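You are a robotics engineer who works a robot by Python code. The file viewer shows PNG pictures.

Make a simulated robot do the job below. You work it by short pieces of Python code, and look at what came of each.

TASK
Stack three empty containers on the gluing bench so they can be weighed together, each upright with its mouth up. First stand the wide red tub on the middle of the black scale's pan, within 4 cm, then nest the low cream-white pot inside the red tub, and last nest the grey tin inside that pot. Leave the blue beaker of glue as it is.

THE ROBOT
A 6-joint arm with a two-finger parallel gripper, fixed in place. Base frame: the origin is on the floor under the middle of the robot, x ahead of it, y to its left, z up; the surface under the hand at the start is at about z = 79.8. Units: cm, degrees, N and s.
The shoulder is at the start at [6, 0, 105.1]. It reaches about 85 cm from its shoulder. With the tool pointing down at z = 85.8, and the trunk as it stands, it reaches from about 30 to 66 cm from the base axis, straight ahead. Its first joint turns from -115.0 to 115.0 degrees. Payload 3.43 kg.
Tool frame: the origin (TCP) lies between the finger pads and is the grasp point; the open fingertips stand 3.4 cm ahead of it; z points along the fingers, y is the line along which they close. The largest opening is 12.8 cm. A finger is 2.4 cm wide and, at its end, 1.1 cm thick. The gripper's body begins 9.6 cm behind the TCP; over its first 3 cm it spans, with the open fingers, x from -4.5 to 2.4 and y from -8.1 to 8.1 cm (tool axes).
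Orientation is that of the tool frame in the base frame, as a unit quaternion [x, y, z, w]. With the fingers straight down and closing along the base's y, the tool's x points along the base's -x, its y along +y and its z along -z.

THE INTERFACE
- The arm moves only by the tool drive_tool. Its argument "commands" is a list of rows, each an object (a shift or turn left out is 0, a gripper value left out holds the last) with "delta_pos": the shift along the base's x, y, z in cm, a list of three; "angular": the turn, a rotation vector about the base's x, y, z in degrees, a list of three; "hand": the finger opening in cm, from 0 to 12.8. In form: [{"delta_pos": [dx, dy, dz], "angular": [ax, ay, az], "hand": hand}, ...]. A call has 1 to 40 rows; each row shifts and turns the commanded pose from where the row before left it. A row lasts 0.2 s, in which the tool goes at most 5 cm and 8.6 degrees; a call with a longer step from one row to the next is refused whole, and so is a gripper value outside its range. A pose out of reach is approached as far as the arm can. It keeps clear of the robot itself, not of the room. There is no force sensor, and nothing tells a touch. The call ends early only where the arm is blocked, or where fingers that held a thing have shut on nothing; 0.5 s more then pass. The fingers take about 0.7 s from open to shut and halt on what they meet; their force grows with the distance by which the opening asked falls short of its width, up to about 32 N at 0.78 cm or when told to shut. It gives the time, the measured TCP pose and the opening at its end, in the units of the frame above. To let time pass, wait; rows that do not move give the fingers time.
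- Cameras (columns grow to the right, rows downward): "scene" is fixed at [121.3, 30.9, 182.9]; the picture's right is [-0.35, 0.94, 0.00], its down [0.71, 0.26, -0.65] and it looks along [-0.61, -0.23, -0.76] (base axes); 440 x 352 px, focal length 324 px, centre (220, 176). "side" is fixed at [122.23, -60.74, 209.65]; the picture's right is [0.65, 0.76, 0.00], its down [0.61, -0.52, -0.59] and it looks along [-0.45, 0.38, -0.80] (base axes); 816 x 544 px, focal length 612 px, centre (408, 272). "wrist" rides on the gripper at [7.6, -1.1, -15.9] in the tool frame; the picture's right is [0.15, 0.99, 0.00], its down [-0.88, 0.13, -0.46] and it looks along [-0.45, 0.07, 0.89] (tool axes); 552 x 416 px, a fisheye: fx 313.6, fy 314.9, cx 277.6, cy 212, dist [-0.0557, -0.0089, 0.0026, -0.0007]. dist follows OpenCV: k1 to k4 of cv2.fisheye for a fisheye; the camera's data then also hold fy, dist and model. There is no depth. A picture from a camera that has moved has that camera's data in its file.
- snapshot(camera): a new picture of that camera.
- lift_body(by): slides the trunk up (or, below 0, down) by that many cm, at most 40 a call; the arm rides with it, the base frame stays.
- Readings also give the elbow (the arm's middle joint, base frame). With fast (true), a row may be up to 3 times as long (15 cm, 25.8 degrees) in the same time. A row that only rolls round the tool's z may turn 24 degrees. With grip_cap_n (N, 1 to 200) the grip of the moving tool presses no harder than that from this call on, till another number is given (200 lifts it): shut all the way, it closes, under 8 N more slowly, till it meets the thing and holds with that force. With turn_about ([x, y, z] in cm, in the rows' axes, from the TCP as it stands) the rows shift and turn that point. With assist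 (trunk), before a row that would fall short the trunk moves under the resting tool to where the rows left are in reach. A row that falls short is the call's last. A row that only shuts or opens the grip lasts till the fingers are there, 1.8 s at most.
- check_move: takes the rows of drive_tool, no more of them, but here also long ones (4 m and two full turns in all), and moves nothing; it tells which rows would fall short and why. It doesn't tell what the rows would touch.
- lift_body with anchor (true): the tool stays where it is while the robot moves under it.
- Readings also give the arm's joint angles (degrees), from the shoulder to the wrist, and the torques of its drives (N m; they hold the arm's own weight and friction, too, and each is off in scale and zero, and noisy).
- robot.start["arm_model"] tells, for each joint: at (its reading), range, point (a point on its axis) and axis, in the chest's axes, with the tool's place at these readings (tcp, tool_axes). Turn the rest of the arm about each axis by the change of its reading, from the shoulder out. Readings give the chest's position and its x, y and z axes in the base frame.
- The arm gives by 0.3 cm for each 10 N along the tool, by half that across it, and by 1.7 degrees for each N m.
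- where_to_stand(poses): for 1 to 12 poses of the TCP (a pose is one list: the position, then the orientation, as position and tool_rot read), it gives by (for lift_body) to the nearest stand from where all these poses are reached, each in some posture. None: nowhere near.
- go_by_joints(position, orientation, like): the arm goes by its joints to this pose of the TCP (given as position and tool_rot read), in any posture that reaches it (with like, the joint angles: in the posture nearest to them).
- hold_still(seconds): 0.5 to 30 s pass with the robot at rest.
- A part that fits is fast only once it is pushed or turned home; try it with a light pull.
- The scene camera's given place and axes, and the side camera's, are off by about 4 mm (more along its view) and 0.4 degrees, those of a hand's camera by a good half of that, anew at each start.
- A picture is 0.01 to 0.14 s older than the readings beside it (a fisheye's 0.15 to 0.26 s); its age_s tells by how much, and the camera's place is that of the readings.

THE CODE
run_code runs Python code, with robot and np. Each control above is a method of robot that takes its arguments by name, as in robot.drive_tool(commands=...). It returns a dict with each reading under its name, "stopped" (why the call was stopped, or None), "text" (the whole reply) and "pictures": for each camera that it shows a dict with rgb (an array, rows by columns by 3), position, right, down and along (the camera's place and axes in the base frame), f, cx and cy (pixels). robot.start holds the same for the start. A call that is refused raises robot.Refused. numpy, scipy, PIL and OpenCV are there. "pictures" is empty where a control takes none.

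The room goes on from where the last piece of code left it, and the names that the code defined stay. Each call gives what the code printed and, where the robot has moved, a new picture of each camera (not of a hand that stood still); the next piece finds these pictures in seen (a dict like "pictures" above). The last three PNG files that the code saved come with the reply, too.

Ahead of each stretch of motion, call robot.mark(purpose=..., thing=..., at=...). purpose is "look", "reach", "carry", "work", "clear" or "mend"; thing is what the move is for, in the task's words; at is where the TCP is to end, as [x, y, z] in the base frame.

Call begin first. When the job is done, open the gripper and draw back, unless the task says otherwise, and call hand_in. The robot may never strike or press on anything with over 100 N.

Request:
begin()

```text
The code runs in /workdir/runs/start0.
clock: 0.0
position: [48.66, 15.61, 118.32]
tool_rot: [0.0, 1.0, -0.001, -0.001]
gripper_width: 12.81
joint angles: [-20.2, 32.9, 0.0, 33.3, 0.0, 113.8, 20.2]
joint torques: [1.2, -17.38, 0.51, -5.19, -0.08, -0.02, 0.28]
elbow: [23.62, 6.64, 127.93]
trunk travel left (down, up): [-73.1, 25.9]
chest position: [-0.03, 0.02, 105.08]
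chest axes: [[1.0, 0.0, 0.0], [0.0, 1.0, 0.0], [0.0, 0.0, 1.0]]
at 0 s; pictures: scene, wrist, side
```

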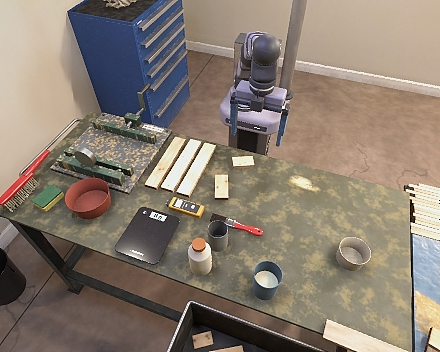

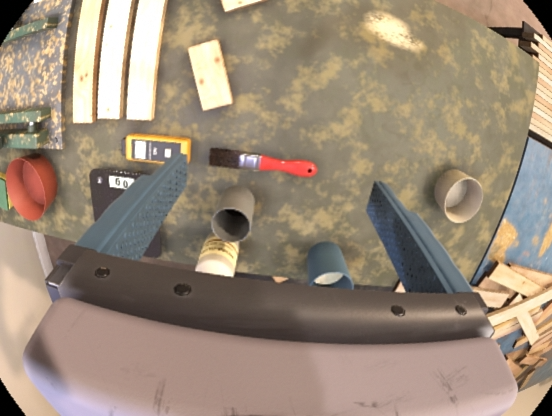

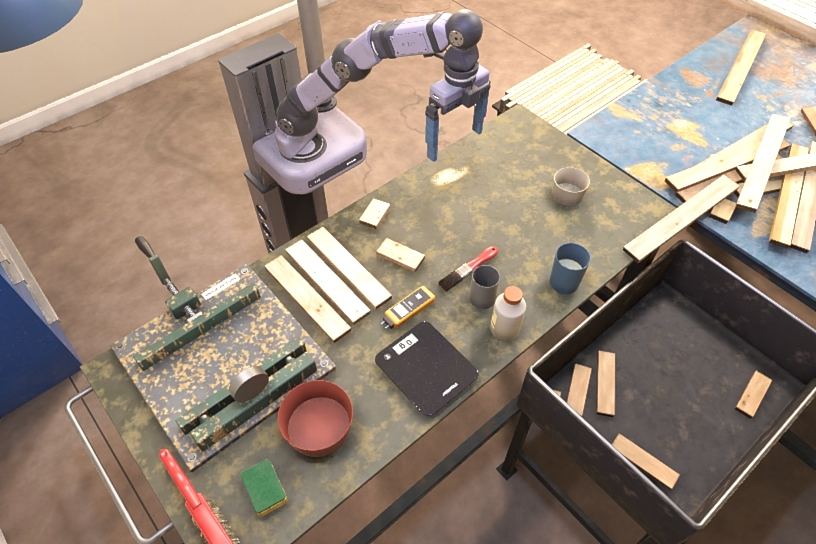

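```python
from PIL import Image
import cv2
print(robot.start.keys())
print(robot.start['arm_model'])
P=robot.start['pictures']
for k,v in P.items():
    print(k,{a:b for a,b in v.items() if a!='rgb'})
def crop(p,box,s,name):
    im=Image.fromarray(p['rgb']).crop(box)
    im=im.resize((im.width*s,im.height*s),Image.BICUBIC); im.save(name)
crop(P['side'],(260,300,500,480),5,'a.png')
crop(P['side'],(440,150,620,350),5,'b.png')
crop(P['scene'],(50,160,390,310),4,'c.png')
```

```text
dict_keys(['stopped', 'text', 'clock', 'position', 'tool_rot', 'gripper_width', 'joint angles', 'joint torques', 'elbow', 'trunk travel left (down, up)', 'chest position', 'chest axes', 'pictures', 'arm_model'])
{'at': [-20.18, 32.94, 0.0, 33.26, 0.0, 113.8, 20.18], 'range': [[-112.0, 112.0], [-18.0, 155.0], [0.0, 0.0], [2.0, 147.0], [-164.0, 164.0], [-115.0, 115.0], [-172.0, 172.0]], 'point': [[6.0, 0.0, -10.0], [6.0, 0.0, 0.0], [10.55, 1.67, 7.48], [23.91, 6.58, 23.02], [30.92, 9.16, 30.14], [48.61, 15.66, 38.45], [48.61, 15.66, 31.45]], 'axis': [[0.0, 0.0, -1.0], [-0.3449, 0.9386, 0.0], [0.0, 0.0, 0.0], [-0.3449, 0.9386, 0.0], [0.8588, 0.3156, 0.4035], [-0.3449, 0.9386, -0.0001], [0.0, 0.0, -1.0]], 'slides': [False, False, False, False, False, False, False], 'tcp': [48.61, 15.66, 13.35], 'tool_axes': [[-1.0, 0.0001, 0.0], [0.0001, 1.0, 0.0], [0.0, 0.0, -1.0]]}
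scene {'position': array([121.3,  30.9, 182.9]), 'right': array([-0.3486,  0.9373,  0.    ]), 'down': array([ 0.7117,  0.2647, -0.6507]), 'along': array([-0.6099, -0.2269, -0.7593]), 'f': 324.4, 'cx': 220.0, 'cy': 176.0, 'age_s': 0.057}
wrist {'position': array([ 41.01,  14.64, 134.36]), 'right': array([-0.1468,  0.9891, -0.0011]), 'down': array([0.8808, 0.1313, 0.4549]), 'along': array([ 0.4501,  0.0658, -0.8905]), 'f': 313.6, 'cx': 277.6, 'cy': 212.0, 'fy': 314.9, 'dist': array([-0.0557, -0.0089,  0.0026, -0.0007]), 'model': 'fisheye', 'age_s': 0.235}
side {'position': array([122.23, -60.74, 209.65]), 'right': array([0.6475, 0.7621, 0.    ]), 'down': array([ 0.6131, -0.5209, -0.594 ]), 'along': array([-0.4526,  0.3846, -0.8045]), 'f': 611.8, 'cx': 408.0, 'cy': 272.0, 'age_s': 0.086}
at 0 s; pictures: a.png, b.png, c.png
```

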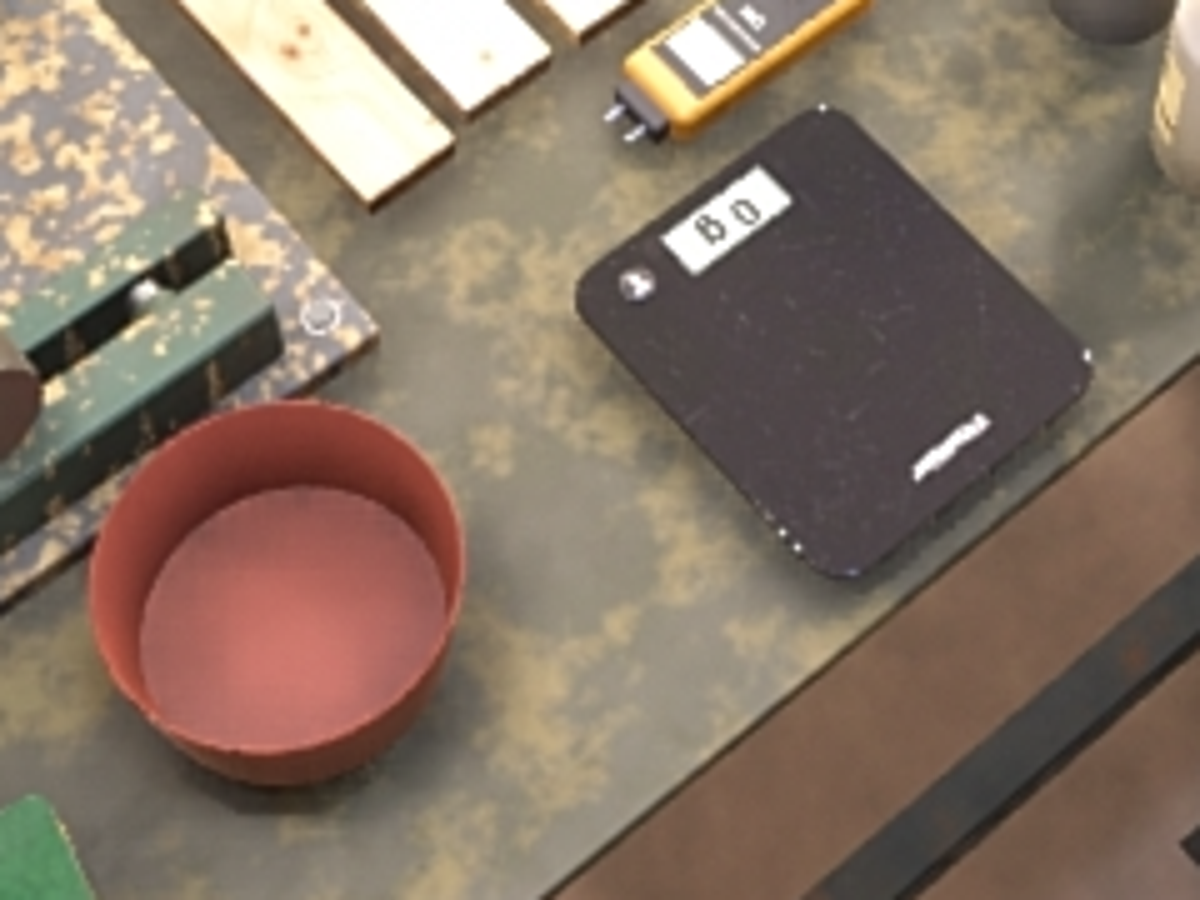

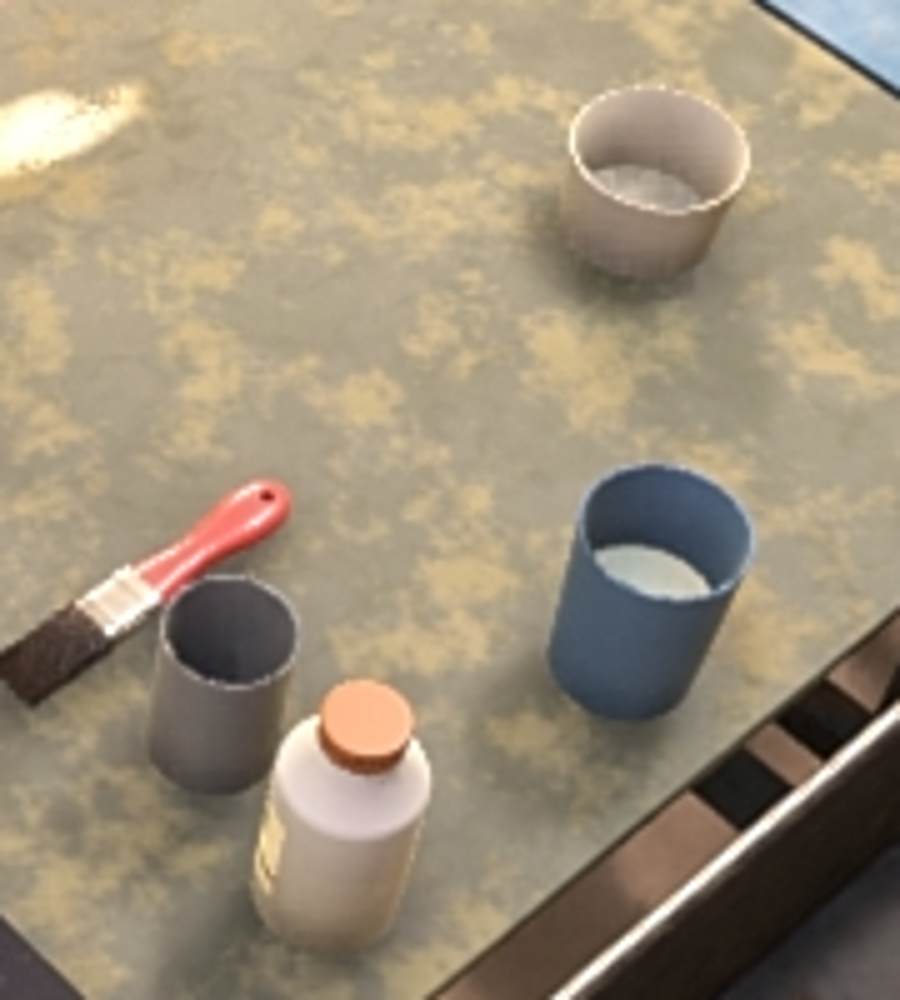

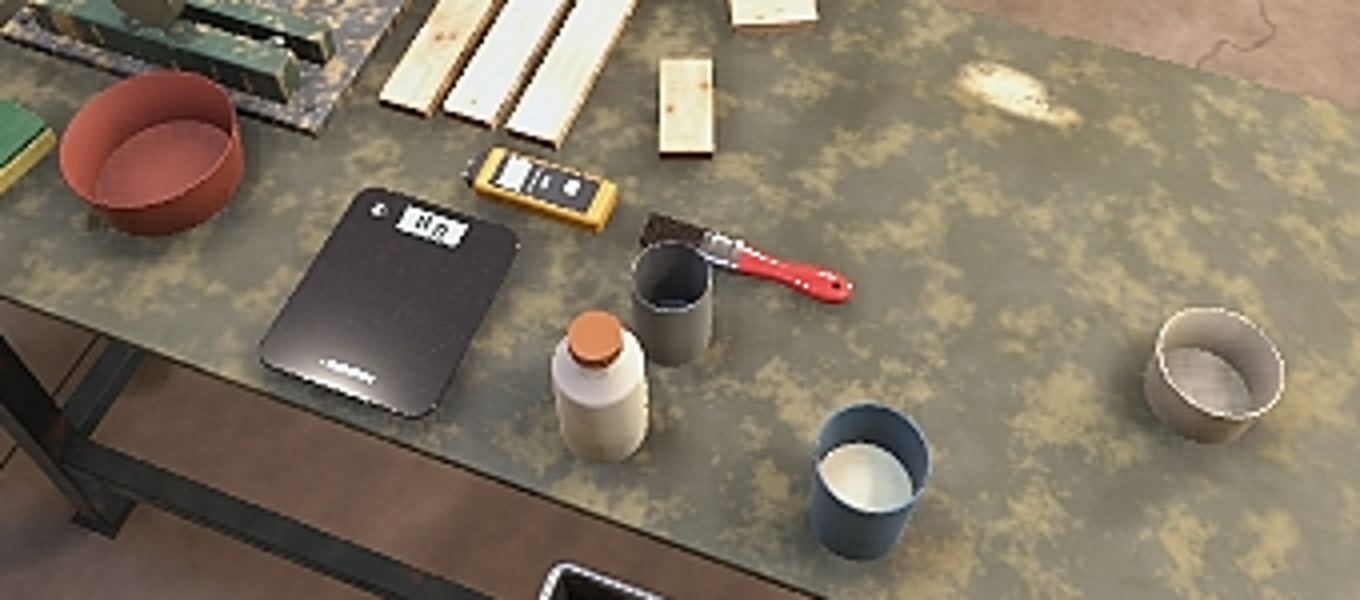

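```python
def ray(p,u,v):
    if p.get('model')=='fisheye':
        K=np.array([[p['f'],0,p['cx']],[0,p['fy'],p['cy']],[0,0,1.]])
        x,y=cv2.fisheye.undistortPoints(np.array([[[u,v]]],float),K,np.array(p['dist'],float))[0,0]
    else:
        x=(u-p['cx'])/p['f'];y=(v-p['cy'])/p['f']
    d=p['along']+x*p['right']+y*p['down']; return d/np.linalg.norm(d)
def proj(p,X):
    X=np.atleast_2d(X)-p['position']
    c=np.stack([X@p['right'],X@p['down'],X@p['along']],1)
    if p.get('model')=='fisheye':
        r=np.hypot(c[:,0],c[:,1]); th=np.arctan2(r,c[:,2]); k=p['dist']
        td=th*(1+k[0]*th**2+k[1]*th**4+k[2]*th**6+k[3]*th**8)
        return np.stack([p['cx']+p['f']*td*c[:,0]/r,p['cy']+p['fy']*td*c[:,1]/r],1)
    return np.stack([p['cx']+p['f']*c[:,0]/c[:,2],p['cy']+p['f']*c[:,1]/c[:,2]],1)
def onz(p,u,v,z):
    d=ray(p,u,v); return p['position']+d*(z-p['position'][2])/d[2]
def tri(obs):
    A=np.zeros((3,3));b=np.zeros(3)
    for p,u,v in obs:
        d=ray(p,u,v);M=np.eye(3)-np.outer(d,d);A+=M;b+=M@p['position']
    X=np.linalg.solve(A,b)
    return X,[np.round(proj(p,X)[0]-[u,v],1) for p,u,v in obs]
def avg(cam,n=6):
    L=[robot.snapshot(camera=cam)['pictures'][cam] for i in range(n)]
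    p=dict(L[0]);p['rgb']=np.mean([l['rgb'] for l in L],0).round().astype(np.uint8);return p
P0={k:avg(k) for k in P}
crop(P0['wrist'],(0,130,280,300),5,'a.png')
crop(P0['wrist'],(410,150,510,240),8,'b.png')
crop(P0['scene'],(50,165,250,285),7,'c.png')
```

```text
at 0 s; pictures: a.png, b.png, c.png
```

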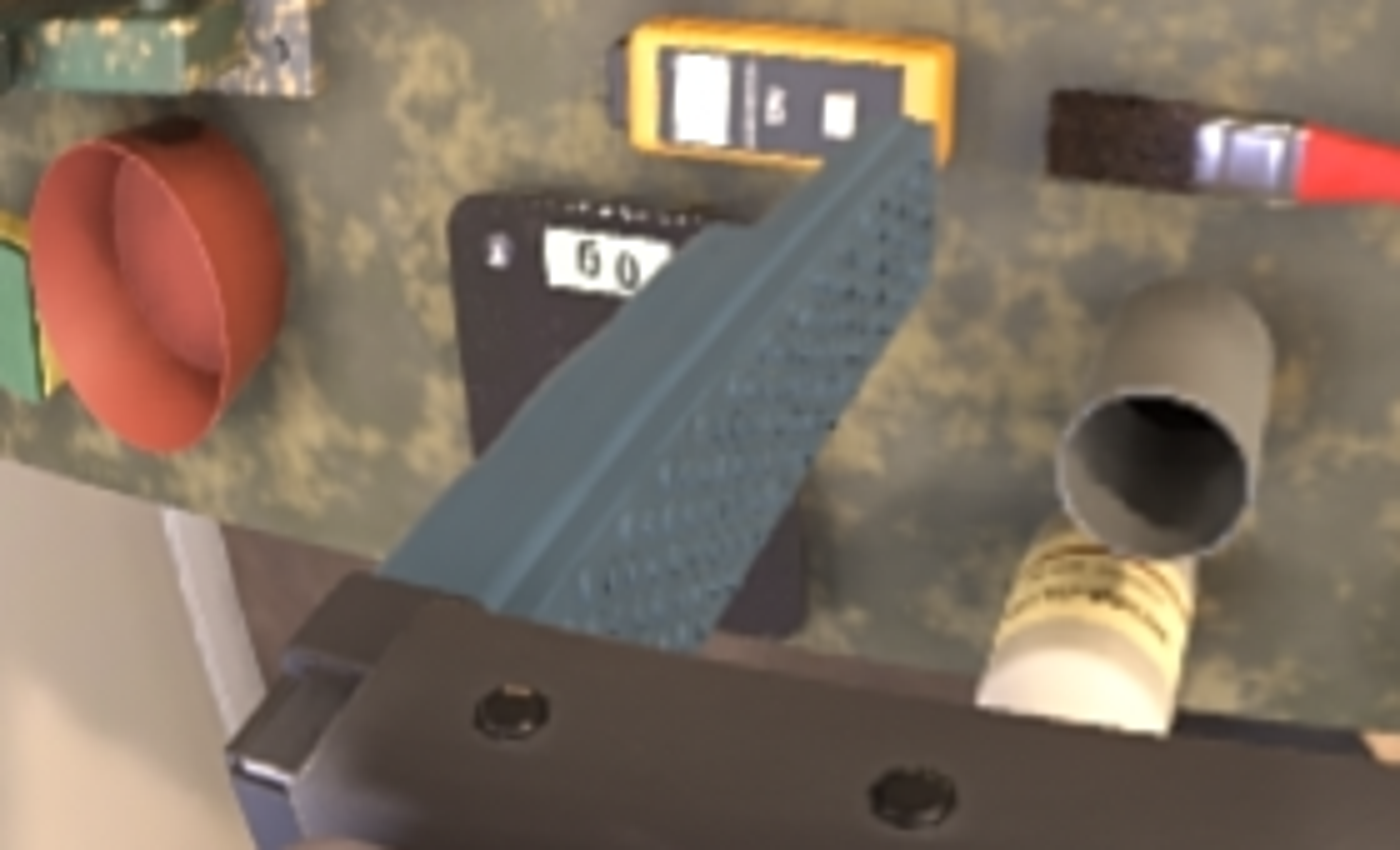

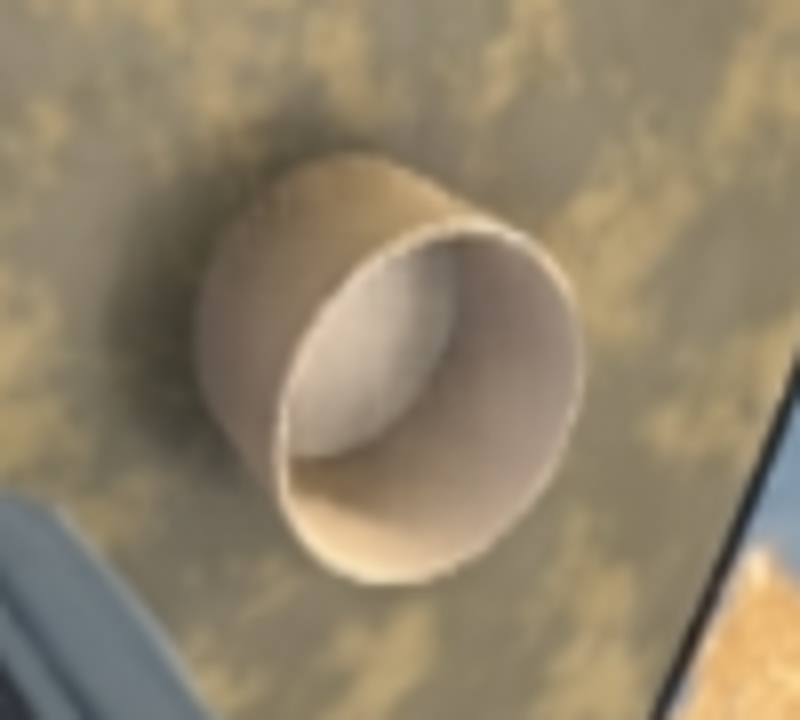

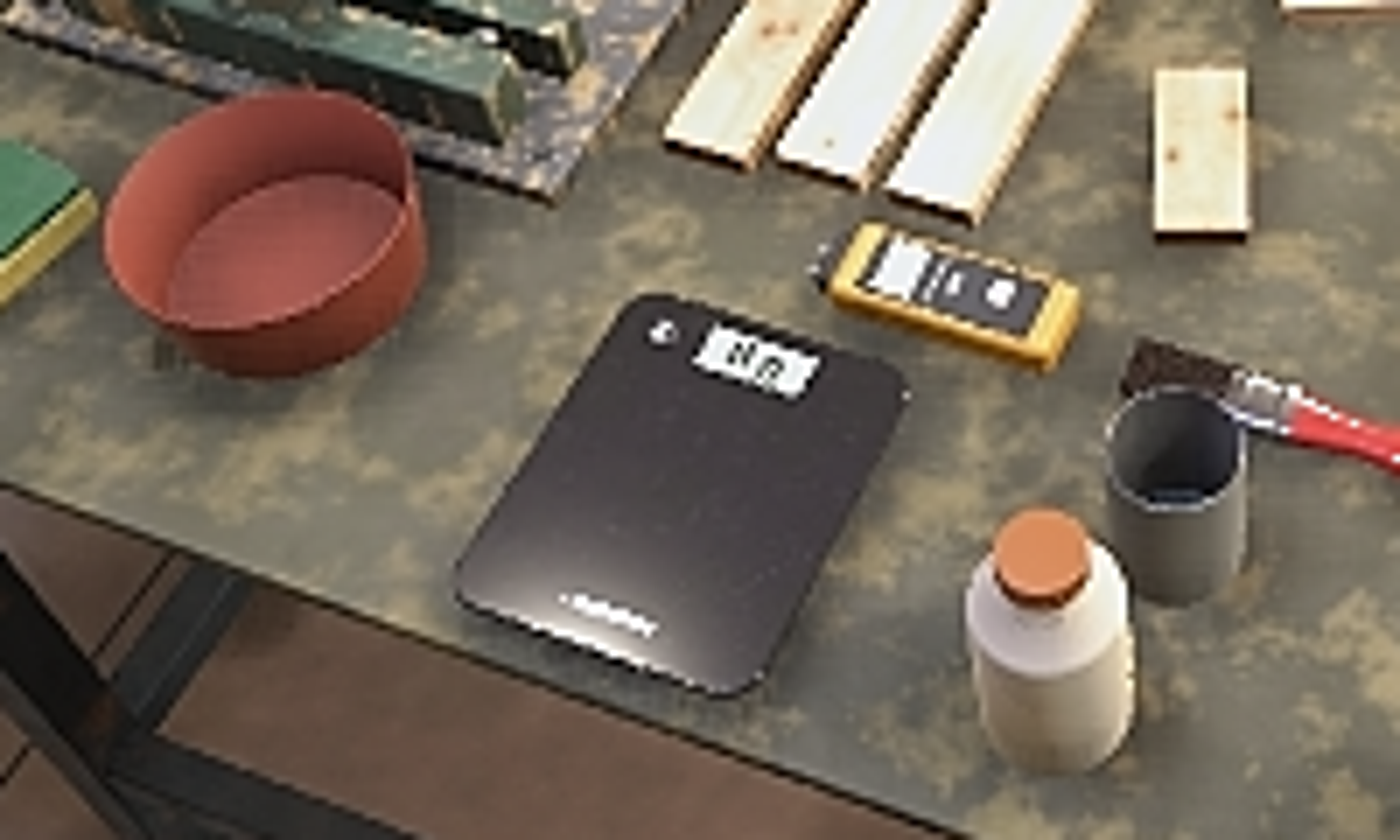

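```python
from scipy.optimize import least_squares
def pts(l,o,s): return np.array(l,float)/s+np.array(o)
S,C,W=P0['side'],P0['scene'],P0['wrist']
def circ(c,r,n=360):
    t=np.linspace(0,2*np.pi,n);return np.stack([c[0]+r*np.cos(t),c[1]+r*np.sin(t),np.full(n,c[2])],1)
def fitc(obs,x0,z=None):
    def res(x):
        out=[]
        zz=x[2] if z is None else z
        for p,U in obs:
            for u in U:
                X=onz(p,*u,zz); out.append(np.hypot(*(X[:2]-x[:2]))-x[3])
        return np.array(out)
    r=least_squares(res,x0);
    x=r.x.copy()
    if z is not None:x[2]=z
    return x.round(2),np.std(r.fun).round(2)
tub=[(S,pts([(90,580),(120,500),(200,425),(300,402),(400,435),(463,550),(440,645),(350,730),(250,752),(155,718),(105,650)],(260,300),5)),
(C,pts([(105,230),(150,145),(220,103),(300,88),(380,115),(412,185),(380,250),(300,310),(200,332),(130,295)],(50,165),7)),
(W,pts([(100,141),(50,172),(30,250),(55,350),(110,425),(165,452),(215,420),(226,350),(205,250),(155,170)],(0,130),5))]
pot=[(S,pts([(572,140),(595,102),(650,87),(715,108),(748,160),(725,198),(670,212),(605,190)],(440,150),5)),
(C,pts([(1157,350),(1175,318),(1210,309),(1260,330),(1283,375),(1265,408),(1228,418),(1180,395)],(50,160),4)),
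(W,pts([(470,225),(545,255),(580,350),(555,460),(480,550),(390,582),(310,545),(280,450),(305,340),(380,260)],(410,150),8))]
tin=[(S,pts([(162,628),(185,587),(228,576),(275,593),(298,635),(278,675),(235,686),(185,667)],(440,150),5)),
(C,pts([(1108,450),(1135,403),(1185,389),(1230,408),(1243,445),(1218,490),(1170,507),(1125,490)],(50,165),7)),
(W,pts([(1060,465),(1085,412),(1150,388),(1220,415),(1252,480),(1228,537),(1165,558),(1090,530)],(0,130),5))]
for n,o,x0 in [('tub',tub,[60,-40,86,7]),('pot',pot,[55,45,86,5]),('tin',tin,[60,5,90,3])]:
    f=fitc(o,x0);print(n,f)
    for k in o: print('   ',fitc([k],x0,f[0][2]))
    for a,b in [(0,1),(0,2),(1,2)]:print('   pair',a,b,fitc([o[a],o[b]],x0))
sp=lambda x,y:(S,260+x/5,300+y/5)
sp2=lambda x,y:(S,440+x/5,150+y/5)
cp=lambda x,y:(C,50+x/7,165+y/7)
wp=lambda x,y:(W,x/5,130+y/5)
print('button',tri([sp(637,283),cp(662,332),wp(498,250)]))
print('disp',tri([sp(661,237),cp(712,323),wp(545,228)]))
print('disp',tri([sp(694,275),cp(692,365),wp(548,286)]))
print('logo',tri([sp(951,447),cp(612,613)]))
print('cap',tri([sp2(367,718),cp(1041,552)]))
print('plate corner',tri([sp(378,330),cp(553,195),wp(314,97)]))
```

```text
tub (array([ 68.74, -41.41,  85.59,   7.97]), np.float64(0.39))
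    (array([ 68.52, -41.18,  85.59,   7.96]), np.float64(0.05))
    (array([ 69.01, -42.1 ,  85.59,   8.06]), np.float64(0.14))
    (array([ 68.72, -40.94,  85.59,   7.87]), np.float64(0.08))
   pair 0 1 (array([ 69.2 , -41.36,  86.52,   7.94]), np.float64(0.24))
   pair 0 2 (array([ 68.62, -41.1 ,  85.55,   7.93]), np.float64(0.13))
   pair 1 2 (array([ 68.87, -42.06,  85.03,   8.05]), np.float64(0.37))
pot (array([57.78, 54.97, 85.55,  4.94]), np.float64(0.11))
    (array([57.74, 55.14, 85.55,  4.92]), np.float64(0.03))
    (array([57.9 , 54.87, 85.55,  4.98]), np.float64(0.08))
    (array([57.73, 54.94, 85.55,  4.93]), np.float64(0.04))
   pair 0 1 (array([58.01, 54.81, 85.88,  4.93]), np.float64(0.1))
   pair 0 2 (array([57.73, 55.01, 85.57,  4.92]), np.float64(0.08))
   pair 1 2 (array([57.79, 54.96, 85.45,  4.96]), np.float64(0.09))
tin (array([67.69, 10.55, 88.94,  3.28]), np.float64(0.17))
    (array([67.6 , 10.7 , 88.94,  3.31]), np.float64(0.05))
    (array([67.87, 10.29, 88.94,  3.25]), np.float64(0.09))
    (array([67.57, 10.65, 88.94,  3.27]), np.float64(0.02))
   pair 0 1 (array([67.97, 10.41, 89.4 ,  3.27]), np.float64(0.14))
   pair 0 2 (array([67.59, 10.67, 88.94,  3.29]), np.float64(0.05))
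   pair 1 2 (array([67.73, 10.44, 88.72,  3.28]), np.float64(0.15))
button (array([ 66.12731757, -19.42225001,  81.24191444]), [array([0.1, 1.5]), array([ 1.3, -0.4]), array([-1.1,  0.6])])
disp (array([ 64.87293006, -16.98019994,  81.31847376]), [array([-0.1,  1.1]), array([1.5, 0. ]), array([-1.7,  0.6])])
disp (array([ 67.46741939, -16.98018734,  81.14546099]), [array([0.3, 1.2]), array([ 1.1, -0.3]), array([-1.1,  0.3])])
logo (array([ 81.96168028, -13.79268107,  81.68325565]), [array([0.4, 0.7]), array([ 0.2, -0.5])])
cap (array([78.20558403,  8.10231322, 95.30180968]), [array([0.5, 0.8]), array([ 0.3, -0.7])])
plate corner (array([ 59.97683408, -30.00754504,  80.82485511]), [array([0.5, 1.2]), array([ 1. , -0.1]), array([-1.3,  0.1])])
at 0 s; pictures: none, as the robot has not moved
```

```python
ZT=79.8
def rect(p,z=ZT,x0=20,x1=90,y0=-70,y1=75,res=0.125):
    xs=np.arange(x0,x1,res);ys=np.arange(y0,y1,res)
    X,Y=np.meshgrid(xs,ys,indexing='ij')
    U=proj(p,np.stack([X.ravel(),Y.ravel(),np.full(X.size,z)],1))-0.5
    return cv2.remap(p['rgb'],U[:,0].reshape(X.shape).astype(np.float32),U[:,1].reshape(X.shape).astype(np.float32),cv2.INTER_CUBIC)
for p,n in [(S,'a'),(C,'b'),(W,'c')]: Image.fromarray(rect(p)).save(n+'.png')
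```

```text
at 0 s; pictures: a.png, b.png, c.png
```

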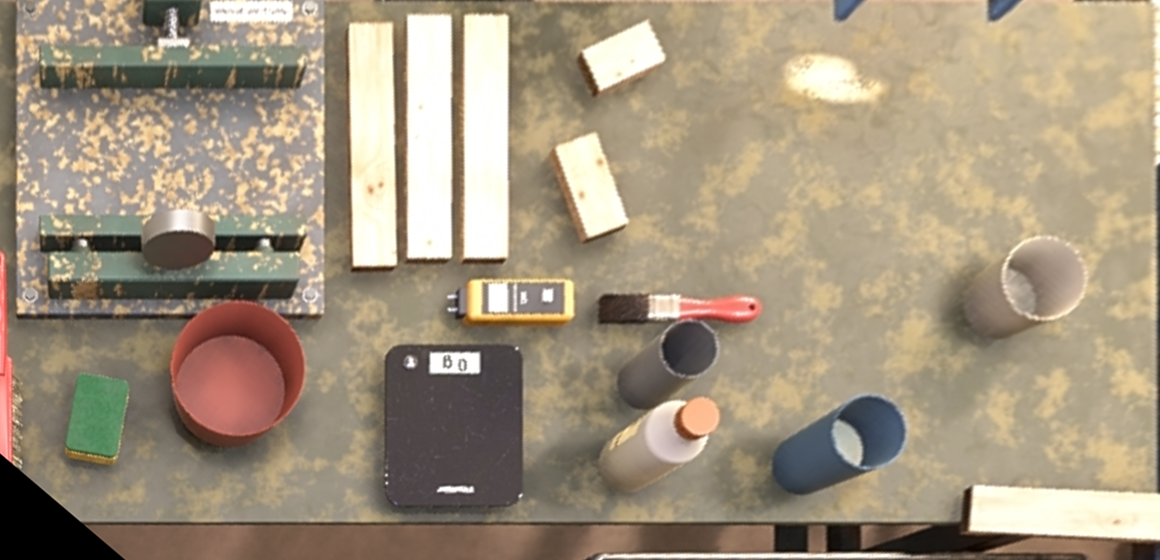

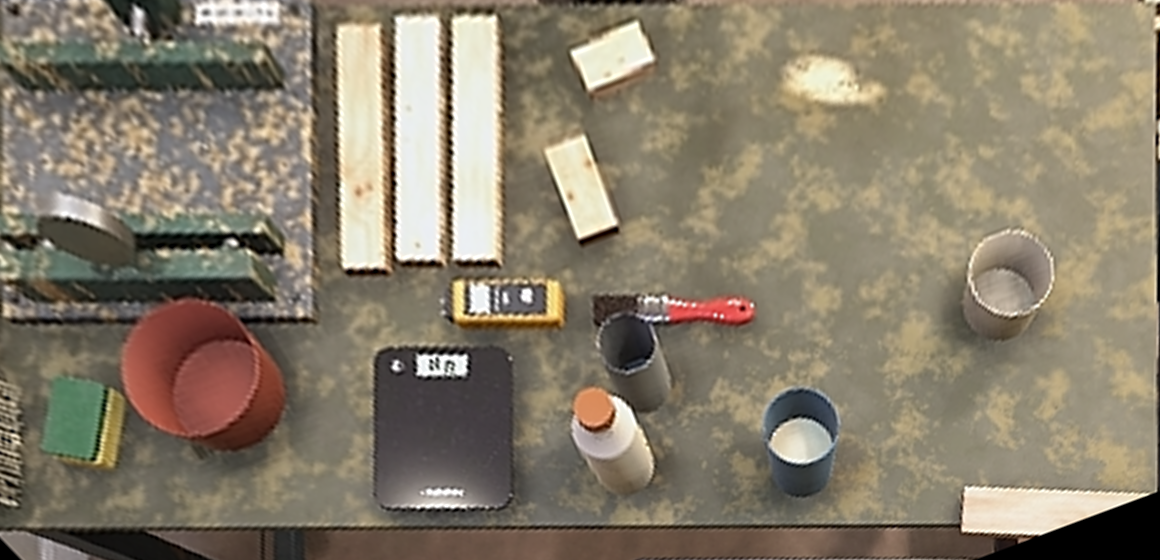

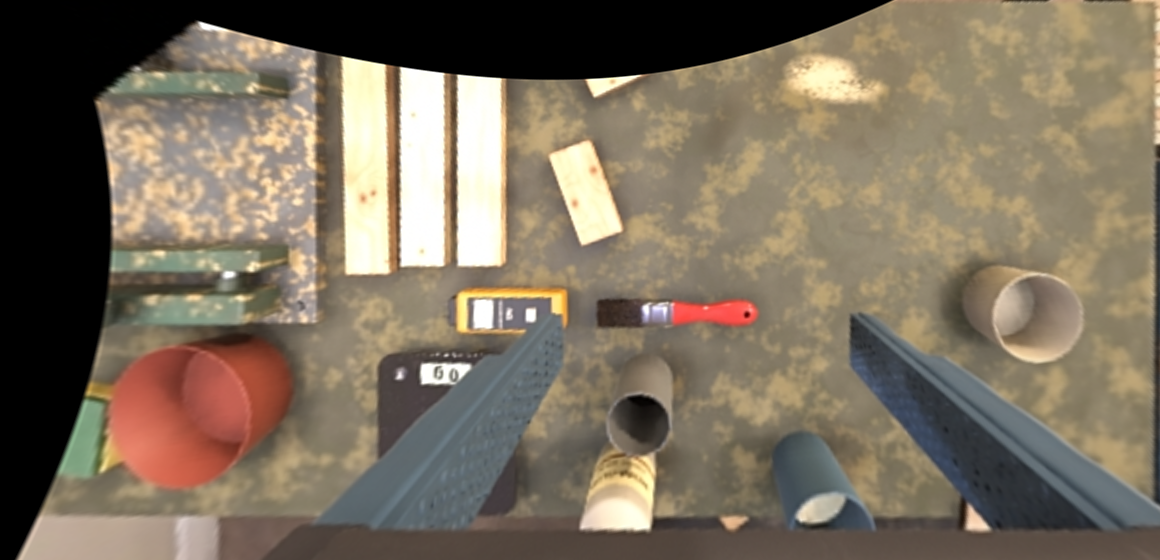

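```python
from scipy.spatial.transform import Rotation as Rot
def feat(p):
    im=rect(p);f=im.astype(np.float32)
    hsv=cv2.cvtColor(im,cv2.COLOR_RGB2HSV)
    m=(hsv[...,0]>=12)&(hsv[...,0]<=50)&(hsv[...,2]<225)&(hsv[...,2]>55)&(hsv[...,1]>10)&(hsv[...,1]<150)
    g=np.log(f[...,0]+f[...,1]+10)
    g=cv2.GaussianBlur(g,(0,0),2)-cv2.GaussianBlur(g,(0,0),8)
    return g,m
def matches(pa,pb,h=20,sr=12):
    ga,ma=feat(pa);gb,mb=feat(pb);out=[]
    for i in range(h+sr,520-h,20):
        for j in range(h+sr,ga.shape[1]-h-sr,20):
            if j<350 and i<340: continue
            if ma[i-h:i+h,j-h:j+h].mean()<.97 or mb[i-h:i+h,j-h:j+h].mean()<.97: continue
            r=cv2.matchTemplate(gb[i-h-sr:i+h+sr,j-h-sr:j+h+sr],ga[i-h:i+h,j-h:j+h],cv2.TM_CCOEFF_NORMED)
            a,b=np.unravel_index(r.argmax(),r.shape)
            if r.max()<.85 or min(a,b)==0 or max(a,b)==2*sr: continue
            da=.5*(r[a-1,b]-r[a+1,b])/(r[a-1,b]-2*r[a,b]+r[a+1,b]);db=.5*(r[a,b-1]-r[a,b+1])/(r[a,b-1]-2*r[a,b]+r[a,b+1])
            Xa=np.array([20+i/8,-70+j/8,ZT]);Xb=Xa+[(a+da-sr)/8,(b+db-sr)/8,0]
            out.append((proj(pa,Xa)[0],proj(pb,Xb)[0]))
    return out
def adj(p,d):
    M=np.stack([p['right'],p['down'],p['along']],1)
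    q=dict(p);q['position']=p['position']+M@d[:3]
    M2=M@Rot.from_rotvec(np.radians(d[3:6])).as_matrix()
    q['right'],q['down'],q['along']=M2.T;return q
def onzv(p,U,z):
    U=np.asarray(U,float)
    if p.get('model')=='fisheye':
        K=np.array([[p['f'],0,p['cx']],[0,p['fy'],p['cy']],[0,0,1.]])
        xy=cv2.fisheye.undistortPoints(U.reshape(-1,1,2).copy(),K,np.array(p['dist'],float))[:,0]
    else: xy=(U-[p['cx'],p['cy']])/p['f']
    d=p['along']+xy[:,:1]*p['right']+xy[:,1:]*p['down']
    return p['position']+d*((z-p['position'][2])/d[:,2])[:,None]
pairs=[]
def addpair(pa,ia,pb,ib):
    m=matches(pa,pb);print(ia,ib,len(m))
    if m: pairs.append((pa,ia,pb,ib,np.array([a for a,b in m]),np.array([b for a,b in m])))
addpair(S,0,C,1);addpair(S,0,W,2);addpair(C,1,W,2)
def BA():
    sig=np.array([.4,.4,.7,.3,.3,.3]*2+[.22,.22,.35,.18,.18,.18])
    def res(x):
        o=[x[:18]/sig,[(x[18]-79.8)/.2]]
        for pa,ia,pb,ib,Ua,Ub in pairs:
            e=(onzv(adj(pa,x[6*ia:6*ia+6]),Ua,x[18])-onzv(adj(pb,x[6*ib:6*ib+6]),Ub,x[18]))[:,:2].ravel()/.1
            o.append(np.sign(e)*np.sqrt(2*(np.sqrt(1+e*e)-1)+1e-12))
        return np.concatenate(o)
    r=least_squares(res,np.r_[np.zeros(18),79.8]);print(r.x[:18].reshape(3,6).round(2),r.x[18],np.std(r.fun[19:])*.1);return r.x
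cal=BA()
def A(p):
    i=2 if p.get('model')=='fisheye' else (0 if p['f']>500 else 1)
    return adj(p,cal[6*i:6*i+6])
for n,o,x0 in [('tub',tub,[60,-40,86,7]),('pot',pot,[55,45,86,5]),('tin',tin,[60,5,90,3])]:
    o=[(A(p),U) for p,U in o]
    f=fitc(o,x0);print(n,f)
    for k in o: print('   ',fitc([k],x0,f[0][2]))
T=lambda l:tri([(A(p),u,v) for p,u,v in l])
print('button',T([sp(637,283),cp(662,332),wp(498,250)]))
print('disp',T([sp(661,237),cp(712,323),wp(545,228)]))
print('disp',T([sp(694,275),cp(692,365),wp(548,286)]))
print('logo',T([sp(951,447),cp(612,613)]))
print('cap',T([sp2(367,718),cp(1041,552)]))
print('plate corner',T([sp(378,330),cp(553,195),wp(314,97)]))
print('green corner',T([sp(275,305),cp(487,95),wp(188,90)]))
print('knob',T([(S,249,384),(C,86,157)]))
print('handle',T([(S,141,240),(C,140,95)]))
```

```text
0 1 344
0 2 271
1 2 324
[[ 0.06  0.44  0.78  0.15  0.06 -0.05]
 [-0.01 -0.13  0.66 -0.03  0.17  0.12]
 [ 0.05  0.08 -0.29 -0.27 -0.13 -0.13]] 79.82036107063101 0.04052234844734427
tub (array([ 68.92, -41.  ,  86.23,   7.9 ]), np.float64(0.13))
    (array([ 68.93, -40.96,  86.23,   7.87]), np.float64(0.05))
    (array([ 68.91, -41.15,  86.23,   7.96]), np.float64(0.13))
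    (array([ 68.92, -40.9 ,  86.23,   7.88]), np.float64(0.08))
pot (array([57.91, 54.88, 85.79,  4.92]), np.float64(0.07))
    (array([57.92, 54.88, 85.79,  4.9 ]), np.float64(0.04))
    (array([57.93, 54.83, 85.79,  4.94]), np.float64(0.08))
    (array([57.88, 54.93, 85.79,  4.93]), np.float64(0.05))
tin (array([67.81, 10.57, 89.27,  3.27]), np.float64(0.07))
    (array([67.84, 10.56, 89.27,  3.29]), np.float64(0.04))
    (array([67.78, 10.54, 89.27,  3.23]), np.float64(0.09))
    (array([67.81, 10.6 , 89.27,  3.29]), np.float64(0.02))
button (array([ 66.22913568, -19.18957573,  81.73024247]), [array([0.1, 0.5]), array([ 0.2, -0.3]), array([-0. ,  0.1])])
disp (array([ 64.98168404, -16.76507147,  81.78741258]), [array([-0.1,  0.1]), array([0.4, 0.2]), array([-0.7,  0.2])])
disp (array([ 67.56426222, -16.76597187,  81.63448589]), [array([0.3, 0.2]), array([ 0. , -0.1]), array([-0.1, -0.2])])
logo (array([ 81.74302453, -13.54447225,  81.64311666]), [array([-0.1, -0.2]), array([-0.1,  0.1])])
cap (array([78.0400553 ,  8.23943561, 95.21840548]), [array([0.1, 0.1]), array([ 0. , -0.1])])
plate corner (array([ 60.10768392, -29.68471344,  81.3249997 ]), [array([ 0.4, -0. ]), array([-0.1,  0. ]), array([-0.2, -0.3])])
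green corner (array([ 58.36043039, -33.68600374,  86.26644617]), [array([-0. , -0.4]), array([-0.1,  0.3]), array([-0.2, -0.2])])
knob (array([ 56.44845837, -48.55954048,  91.20541051]), [array([-0.1, -0.2]), array([-0.1,  0.1])])
handle (array([ 10.74058935, -49.00101759,  92.6838182 ]), [array([ 5.2, 11. ]), array([ 2. , -5.8])])
at 0 s; pictures: none, as the robot has not moved
```

```python
S2,C2,W2=A(S),A(C),A(W)
def rad(p,U,c,z): return np.hypot(*(onzv(p,U,z)[:,:2]-c).T).round(2)
ct=np.array([68.92,-41.0]);cpot=np.array([57.91,54.88]);cn=np.array([67.81,10.57])
print('tub base',rad(S2,pts([(280,786),(350,768),(220,775)],(260,300),5),ct,79.82),rad(C2,pts([(260,378),(340,358),(410,295)],(50,165),7),ct,79.82),rad(W2,pts([(288,270),(270,200),(235,145)],(0,130),5),ct,79.82))
for z in (80,80.3,80.6):print('tub floor',z,rad(S2,pts([(300,486),(200,525),(400,520),(140,640),(445,600)],(260,300),5),ct,z))
print('pot base',rad(S2,pts([(640,280),(590,262),(690,268)],(440,150),5),cpot,79.82),rad(W2,pts([(197,330),(235,225),(330,157)],(410,150),8),cpot,79.82))
for z in (80,80.3,80.6):print('pot floor',z,rad(W2,pts([(455,290),(420,385),(330,455)],(410,150),8),cpot,z))
print('tin base',rad(S2,pts([(215,793),(165,772),(255,782)],(440,150),5),cn,79.82),rad(W2,pts([(1190,277),(1250,302),(1130,305)],(0,130),5),cn,79.82))
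print('bottle base',rad(S2,pts([(330,952),(270,925),(385,932)],(440,150),5),[78.04,8.24],79.82))
im=rect(S2,81.7,58,88,-28,2,1/30);Image.fromarray(im).save('a.png')
crop(S,(400,0,520,170),6,'b.png')
crop(C,(210,20,310,160),7,'c.png')
print(T([(S,432.5,159),(C,234,134)]),T([(S,477,133),(C,278,146)]))
```

```text
tub base [7.02 6.88 7.05] [6.79 6.66 6.72] [7.12 7.06 7.01]
tub floor 80 [6.8  6.76 6.72 6.77 6.72]
tub floor 80.3 [6.66 6.63 6.64 6.72 6.72]
tub floor 80.6 [6.52 6.49 6.56 6.67 6.73]
pot base [4.57 4.5  4.35] [4.4  4.47 4.55]
pot floor 80 [4.25 4.15 4.28]
pot floor 80.3 [4.05 3.89 4.09]
pot floor 80.6 [3.87 3.63 3.91]
tin base [3.25 3.17 3.29] [3.3  3.39 3.02]
bottle base [3.13 3.2  3.45]
(array([ 48.90392881,   8.91732757, 114.84456089]), [array([0.1, 0.1]), array([ 0. , -0.1])]) (array([ 48.75996098,  22.86616125, 114.34045528]), [array([0.1, 0.4]), array([ 0.1, -0.3])])
at 0 s; pictures: a.png, b.png, c.png
```

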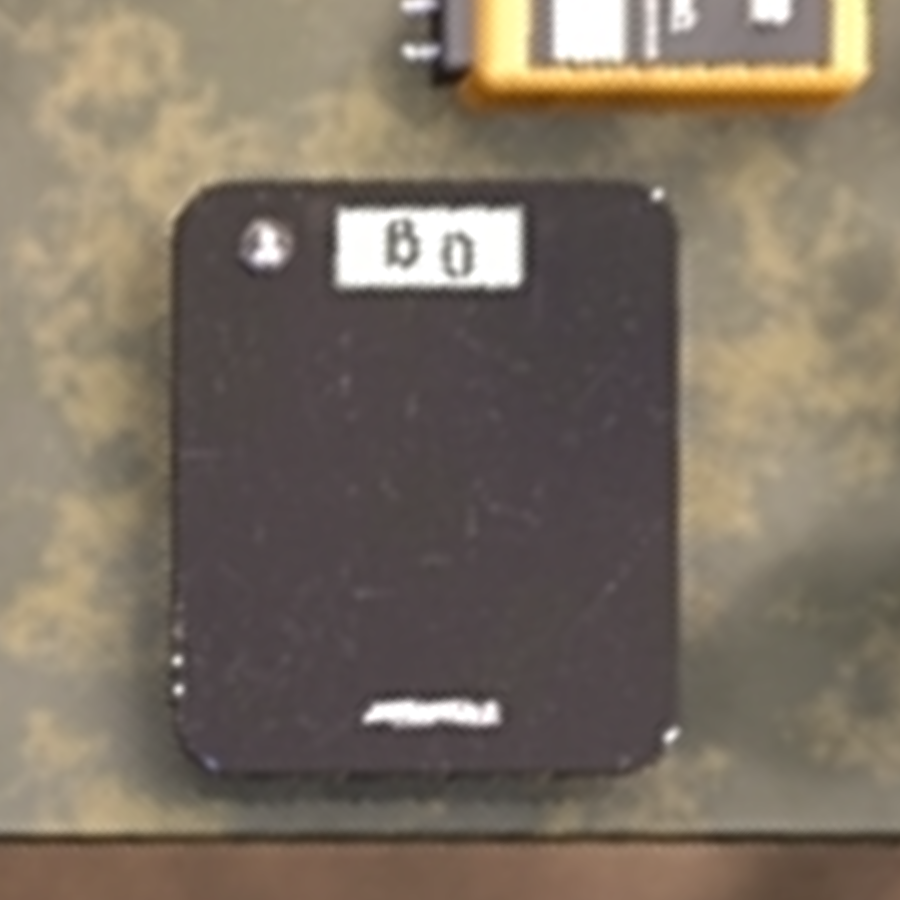

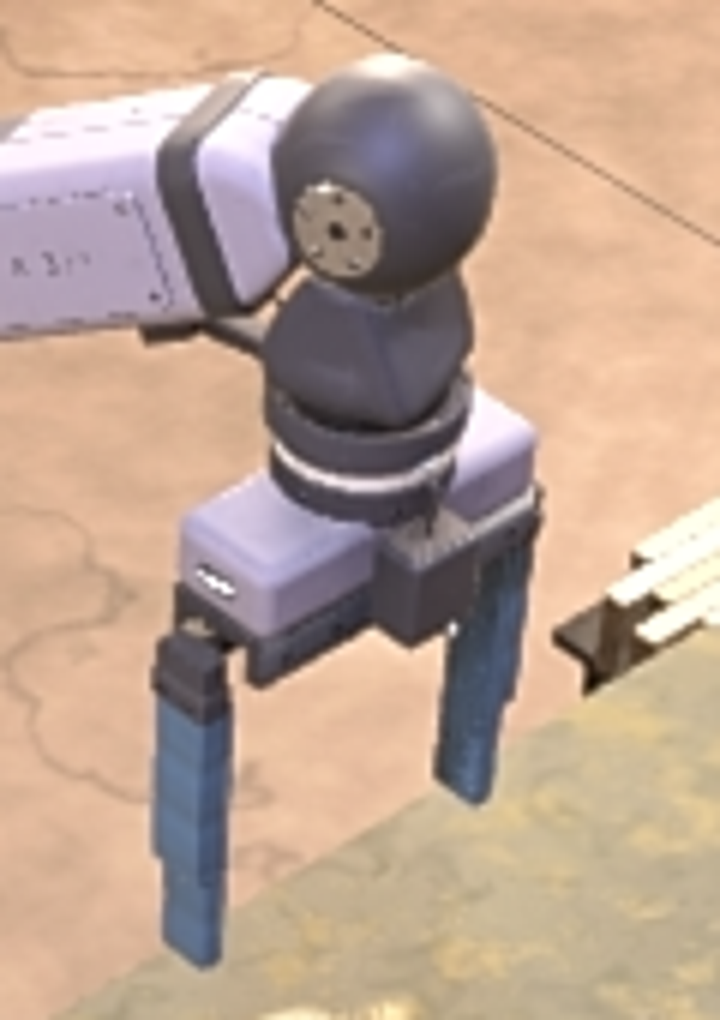

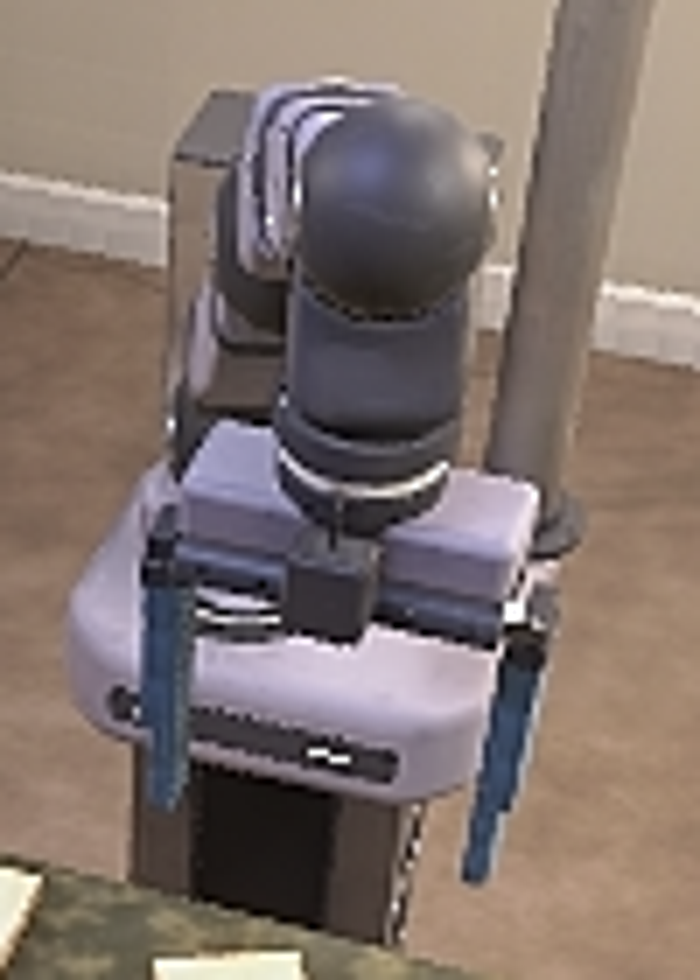

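```python
from scipy.spatial.transform import Slerp
from scipy.special import comb
def ori(head,tilt,lean=0):
    h=np.radians(head);t=np.radians(tilt);l=np.radians(lean)
    H=np.array([np.cos(h),np.sin(h),0]);N=np.array([-np.sin(h),np.cos(h),0]);Z=np.array([0,0,1.])
    up=Z*np.cos(l)+N*np.sin(l); y=N*np.cos(l)-Z*np.sin(l); z=-up*np.cos(t)+H*np.sin(t)
    return Rot.from_matrix(np.stack([np.cross(y,z),y,z],1))
AM=robot.start['arm_model']
def fk(q):
    p=np.array(AM['tcp'],float);R=np.array(AM['tool_axes']).T
    for i in [6,5,4,3,1,0]:
        r=Rot.from_rotvec(np.radians(q[i]-AM['at'][i])*np.array(AM['axis'][i])).as_matrix();o=np.array(AM['point'][i])
        p=o+r@(p-o);R=r@R
    return p+[0,0,105.05],Rot.from_matrix(R)
def ik(p,R,q0):
    idx=[0,1,3,4,5,6]
    def res(x):
        q=np.zeros(7);q[idx]=x;a,b=fk(q);return np.r_[a-p,20*(b*R.inv()).as_rotvec()]
    r=least_squares(res,np.array(q0,float)[idx]);q=np.zeros(7);q[idx]=r.x;return q,np.abs(r.fun).max()
def path(ctrl,R0,R1,h0=None,h1=None,v=4.5,w=7.5,rw=(0,1),hw=(0,1),nmin=3,ramp=.25):
    ctrl=np.array(ctrl,float);k=len(ctrl)-1;t=np.linspace(0,1,400)
    B=sum(comb(k,i)*(t**i*(1-t)**(k-i))[:,None]*ctrl[i] for i in range(k+1))
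    s=np.r_[0,np.cumsum(np.linalg.norm(np.diff(B,axis=0),axis=1))];s/=s[-1]
    vel=np.clip(np.minimum(t,1-t)/ramp,0,1);prof=np.cumsum(vel);prof/=prof[-1]
    sl=Slerp([0,1],Rot.concatenate([R0,R1]))
    for n in range(nmin,200):
        u=np.interp(np.linspace(0,1,n+1),t,prof)
        Pp=np.stack([np.interp(u,s,B[:,i]) for i in range(3)],1)
        Rs=sl(np.clip((u-rw[0])/(rw[1]-rw[0]),0,1))
        dp=np.diff(Pp,axis=0);dr=np.degrees((Rs[1:]*Rs[:-1].inv()).as_rotvec())
        if np.linalg.norm(dp,axis=1).max()<=v and np.linalg.norm(dr,axis=1).max()<=w:break
    rows=[]
    for i in range(n):
        r={'delta_pos':dp[i].tolist(),'angular':dr[i].tolist()}
        if h1 is not None:r['hand']=float(h0+(h1-h0)*np.clip((u[i+1]-hw[0])/(hw[1]-hw[0]),0,1))
        rows.append(r)
    return rows,Pp,Rs
last=robot.start
cp_=np.array(last['position']);cR=Rot.from_quat(last['tool_rot'])
def show(r):
    print({k:r[k] for k in ['stopped','clock','position','gripper_width','joint angles','joint torques','chest position']})
    print(' err',(np.array(r['position'])-cp_).round(2),np.degrees((Rot.from_quat(r['tool_rot'])*cR.inv()).as_rotvec()).round(2))
def go(pl,pre=[],post=[],**kw):
    global last,cp_,cR
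    rows,Pp,Rs=pl
    last=robot.drive_tool(commands=pre+rows+post,**kw);cp_=Pp[-1];cR=Rs[len(Rs)-1];show(last)
Rt=ori(0,35,8)
g_tub=np.array([68.9-.45,-41.1+7.55,85.4])
q=[20,70,0,50,0,40,0]
for n,p,R in [('tub',g_tub,Rt),('tubplace',g_tub+[5.8,27.2,1.9],Rt),('pot',[57.6,54.6,86.],ori(46.6,48)),('potR',[57.9+2.2,54.9-4.1,85.8],ori(28,42,-5)),('potplace',[74.7,-13.8,88],ori(-11,48)),('potplaceR',[74.7,-18,88],ori(-11,42,-5)),('tin',[67.8,10.6,88],ori(0,30)),('tinplace',[74.7,-13.8,90],ori(0,30))]:
    a,e=ik(np.array(p),R,[-np.degrees(np.arctan2(p[1],p[0])),70,0,50,0,40,0]);print(n,a.round(1),round(e,3))
pre=g_tub+[-2.5,1.0,7.5]
pl=path([cp_,[58,-22,116],pre+[-3,1,9],pre],cR,Rt,12.8,4.0,rw=(0,.9),hw=(.2,.8))
print(len(pl[0]),robot.check_move(commands=pl[0]+path([pre,g_tub],Rt,Rt)[0])['text'])
```

```text
tub [ 32.6  63.1   0.   51.8  22.8  33.3 -50.7] 0.0
tubplace [  3.7  53.7   0.   66.4 -10.6  24.7   2. ] 0.0
pot [-46.6  64.7   0.   54.6  -0.1  12.7   0.1] 0.0
potR [-46.   66.4   0.   48.  -19.9  25.3  34.9] 0.0
potplace [11.5 51.6  0.  76.6  5.3  3.8 -5.6] 0.0
potplaceR [ 17.5  55.7   0.   64.6  24.6  19.7 -24.8] 0.0
tin [-12.1  44.5   0.   79.5 -13.3  27.2  22.5] 0.0
tinplace [ 13.8  61.    0.   44.3   9.6  45.8 -18.7] 0.0
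19 every row is in reach
at 0 s; pictures: scene, wrist, side
```

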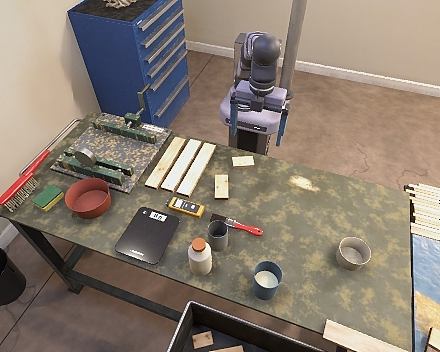

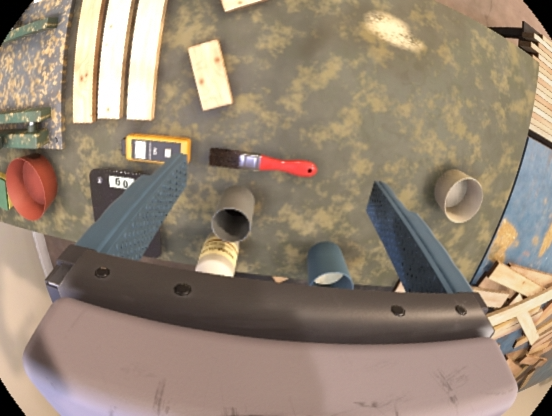

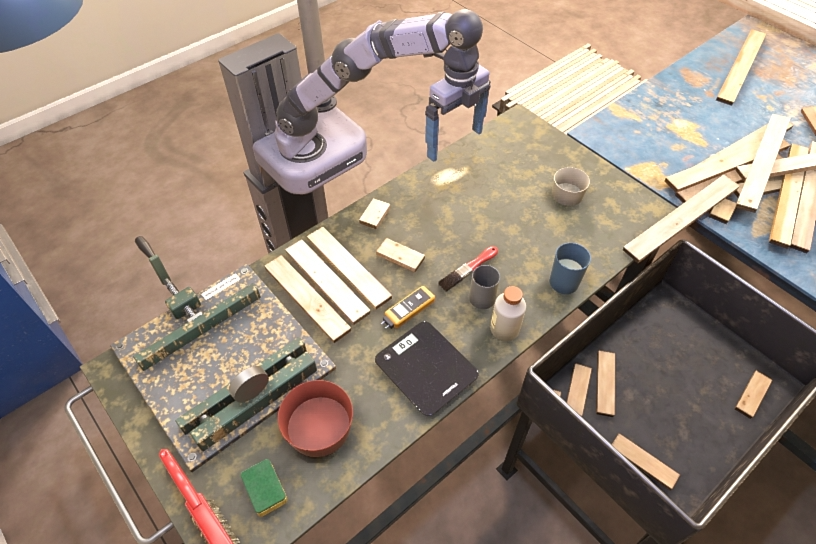

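```python
robot.mark(purpose='reach',thing='wide red tub',at=g_tub.tolist())
go(pl)
def over(p,circles,name,s=2,box=None,points=[]):
    from PIL import ImageDraw
    im=Image.fromarray(p['rgb'])
    if box is None: box=(0,0,im.width,im.height)
    im=im.crop(box);im=im.resize((im.width*s,im.height*s),Image.BICUBIC);d=ImageDraw.Draw(im)
    for c,r in circles:
        for u in (proj(A(p),circ(c,r,49))-box[:2])*s: d.ellipse([u[0]-1.2,u[1]-1.2,u[0]+1.2,u[1]+1.2],fill=(0,255,0))
    for X in points:
        u=(proj(A(p),np.array(X))[0]-box[:2])*s;d.ellipse([u[0]-3,u[1]-3,u[0]+3,u[1]+3],fill=(255,255,0))
    im.save(name)
def tips():
    R=Rot.from_quat(last['tool_rot']);w=last['gripper_width']/2
    return [np.array(last['position'])+R.apply([a,b*w,3.4]) for a in(-1.2,1.2) for b in (-1,1)]
W1=avg('wrist',3)
over(W1,[([68.92,-41,86.23],7.9)],'a.png',2,points=tips())
```

```text
{'stopped': None, 'clock': 4.2, 'position': [65.93, -32.5, 93.04], 'gripper_width': 4.01, 'joint angles': [33.1, 49.7, 0.0, 62.4, 21.9, 36.0, -49.8], 'joint torques': [1.1, -24.13, 0.76, -6.36, 0.35, -0.85, 0.26], 'chest position': [-0.03, 0.02, 105.08]}
 err [-0.02  0.05  0.14] [-0.05 -0.24  0.  ]
at 5 s; pictures: scene, wrist, side, a.png
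```

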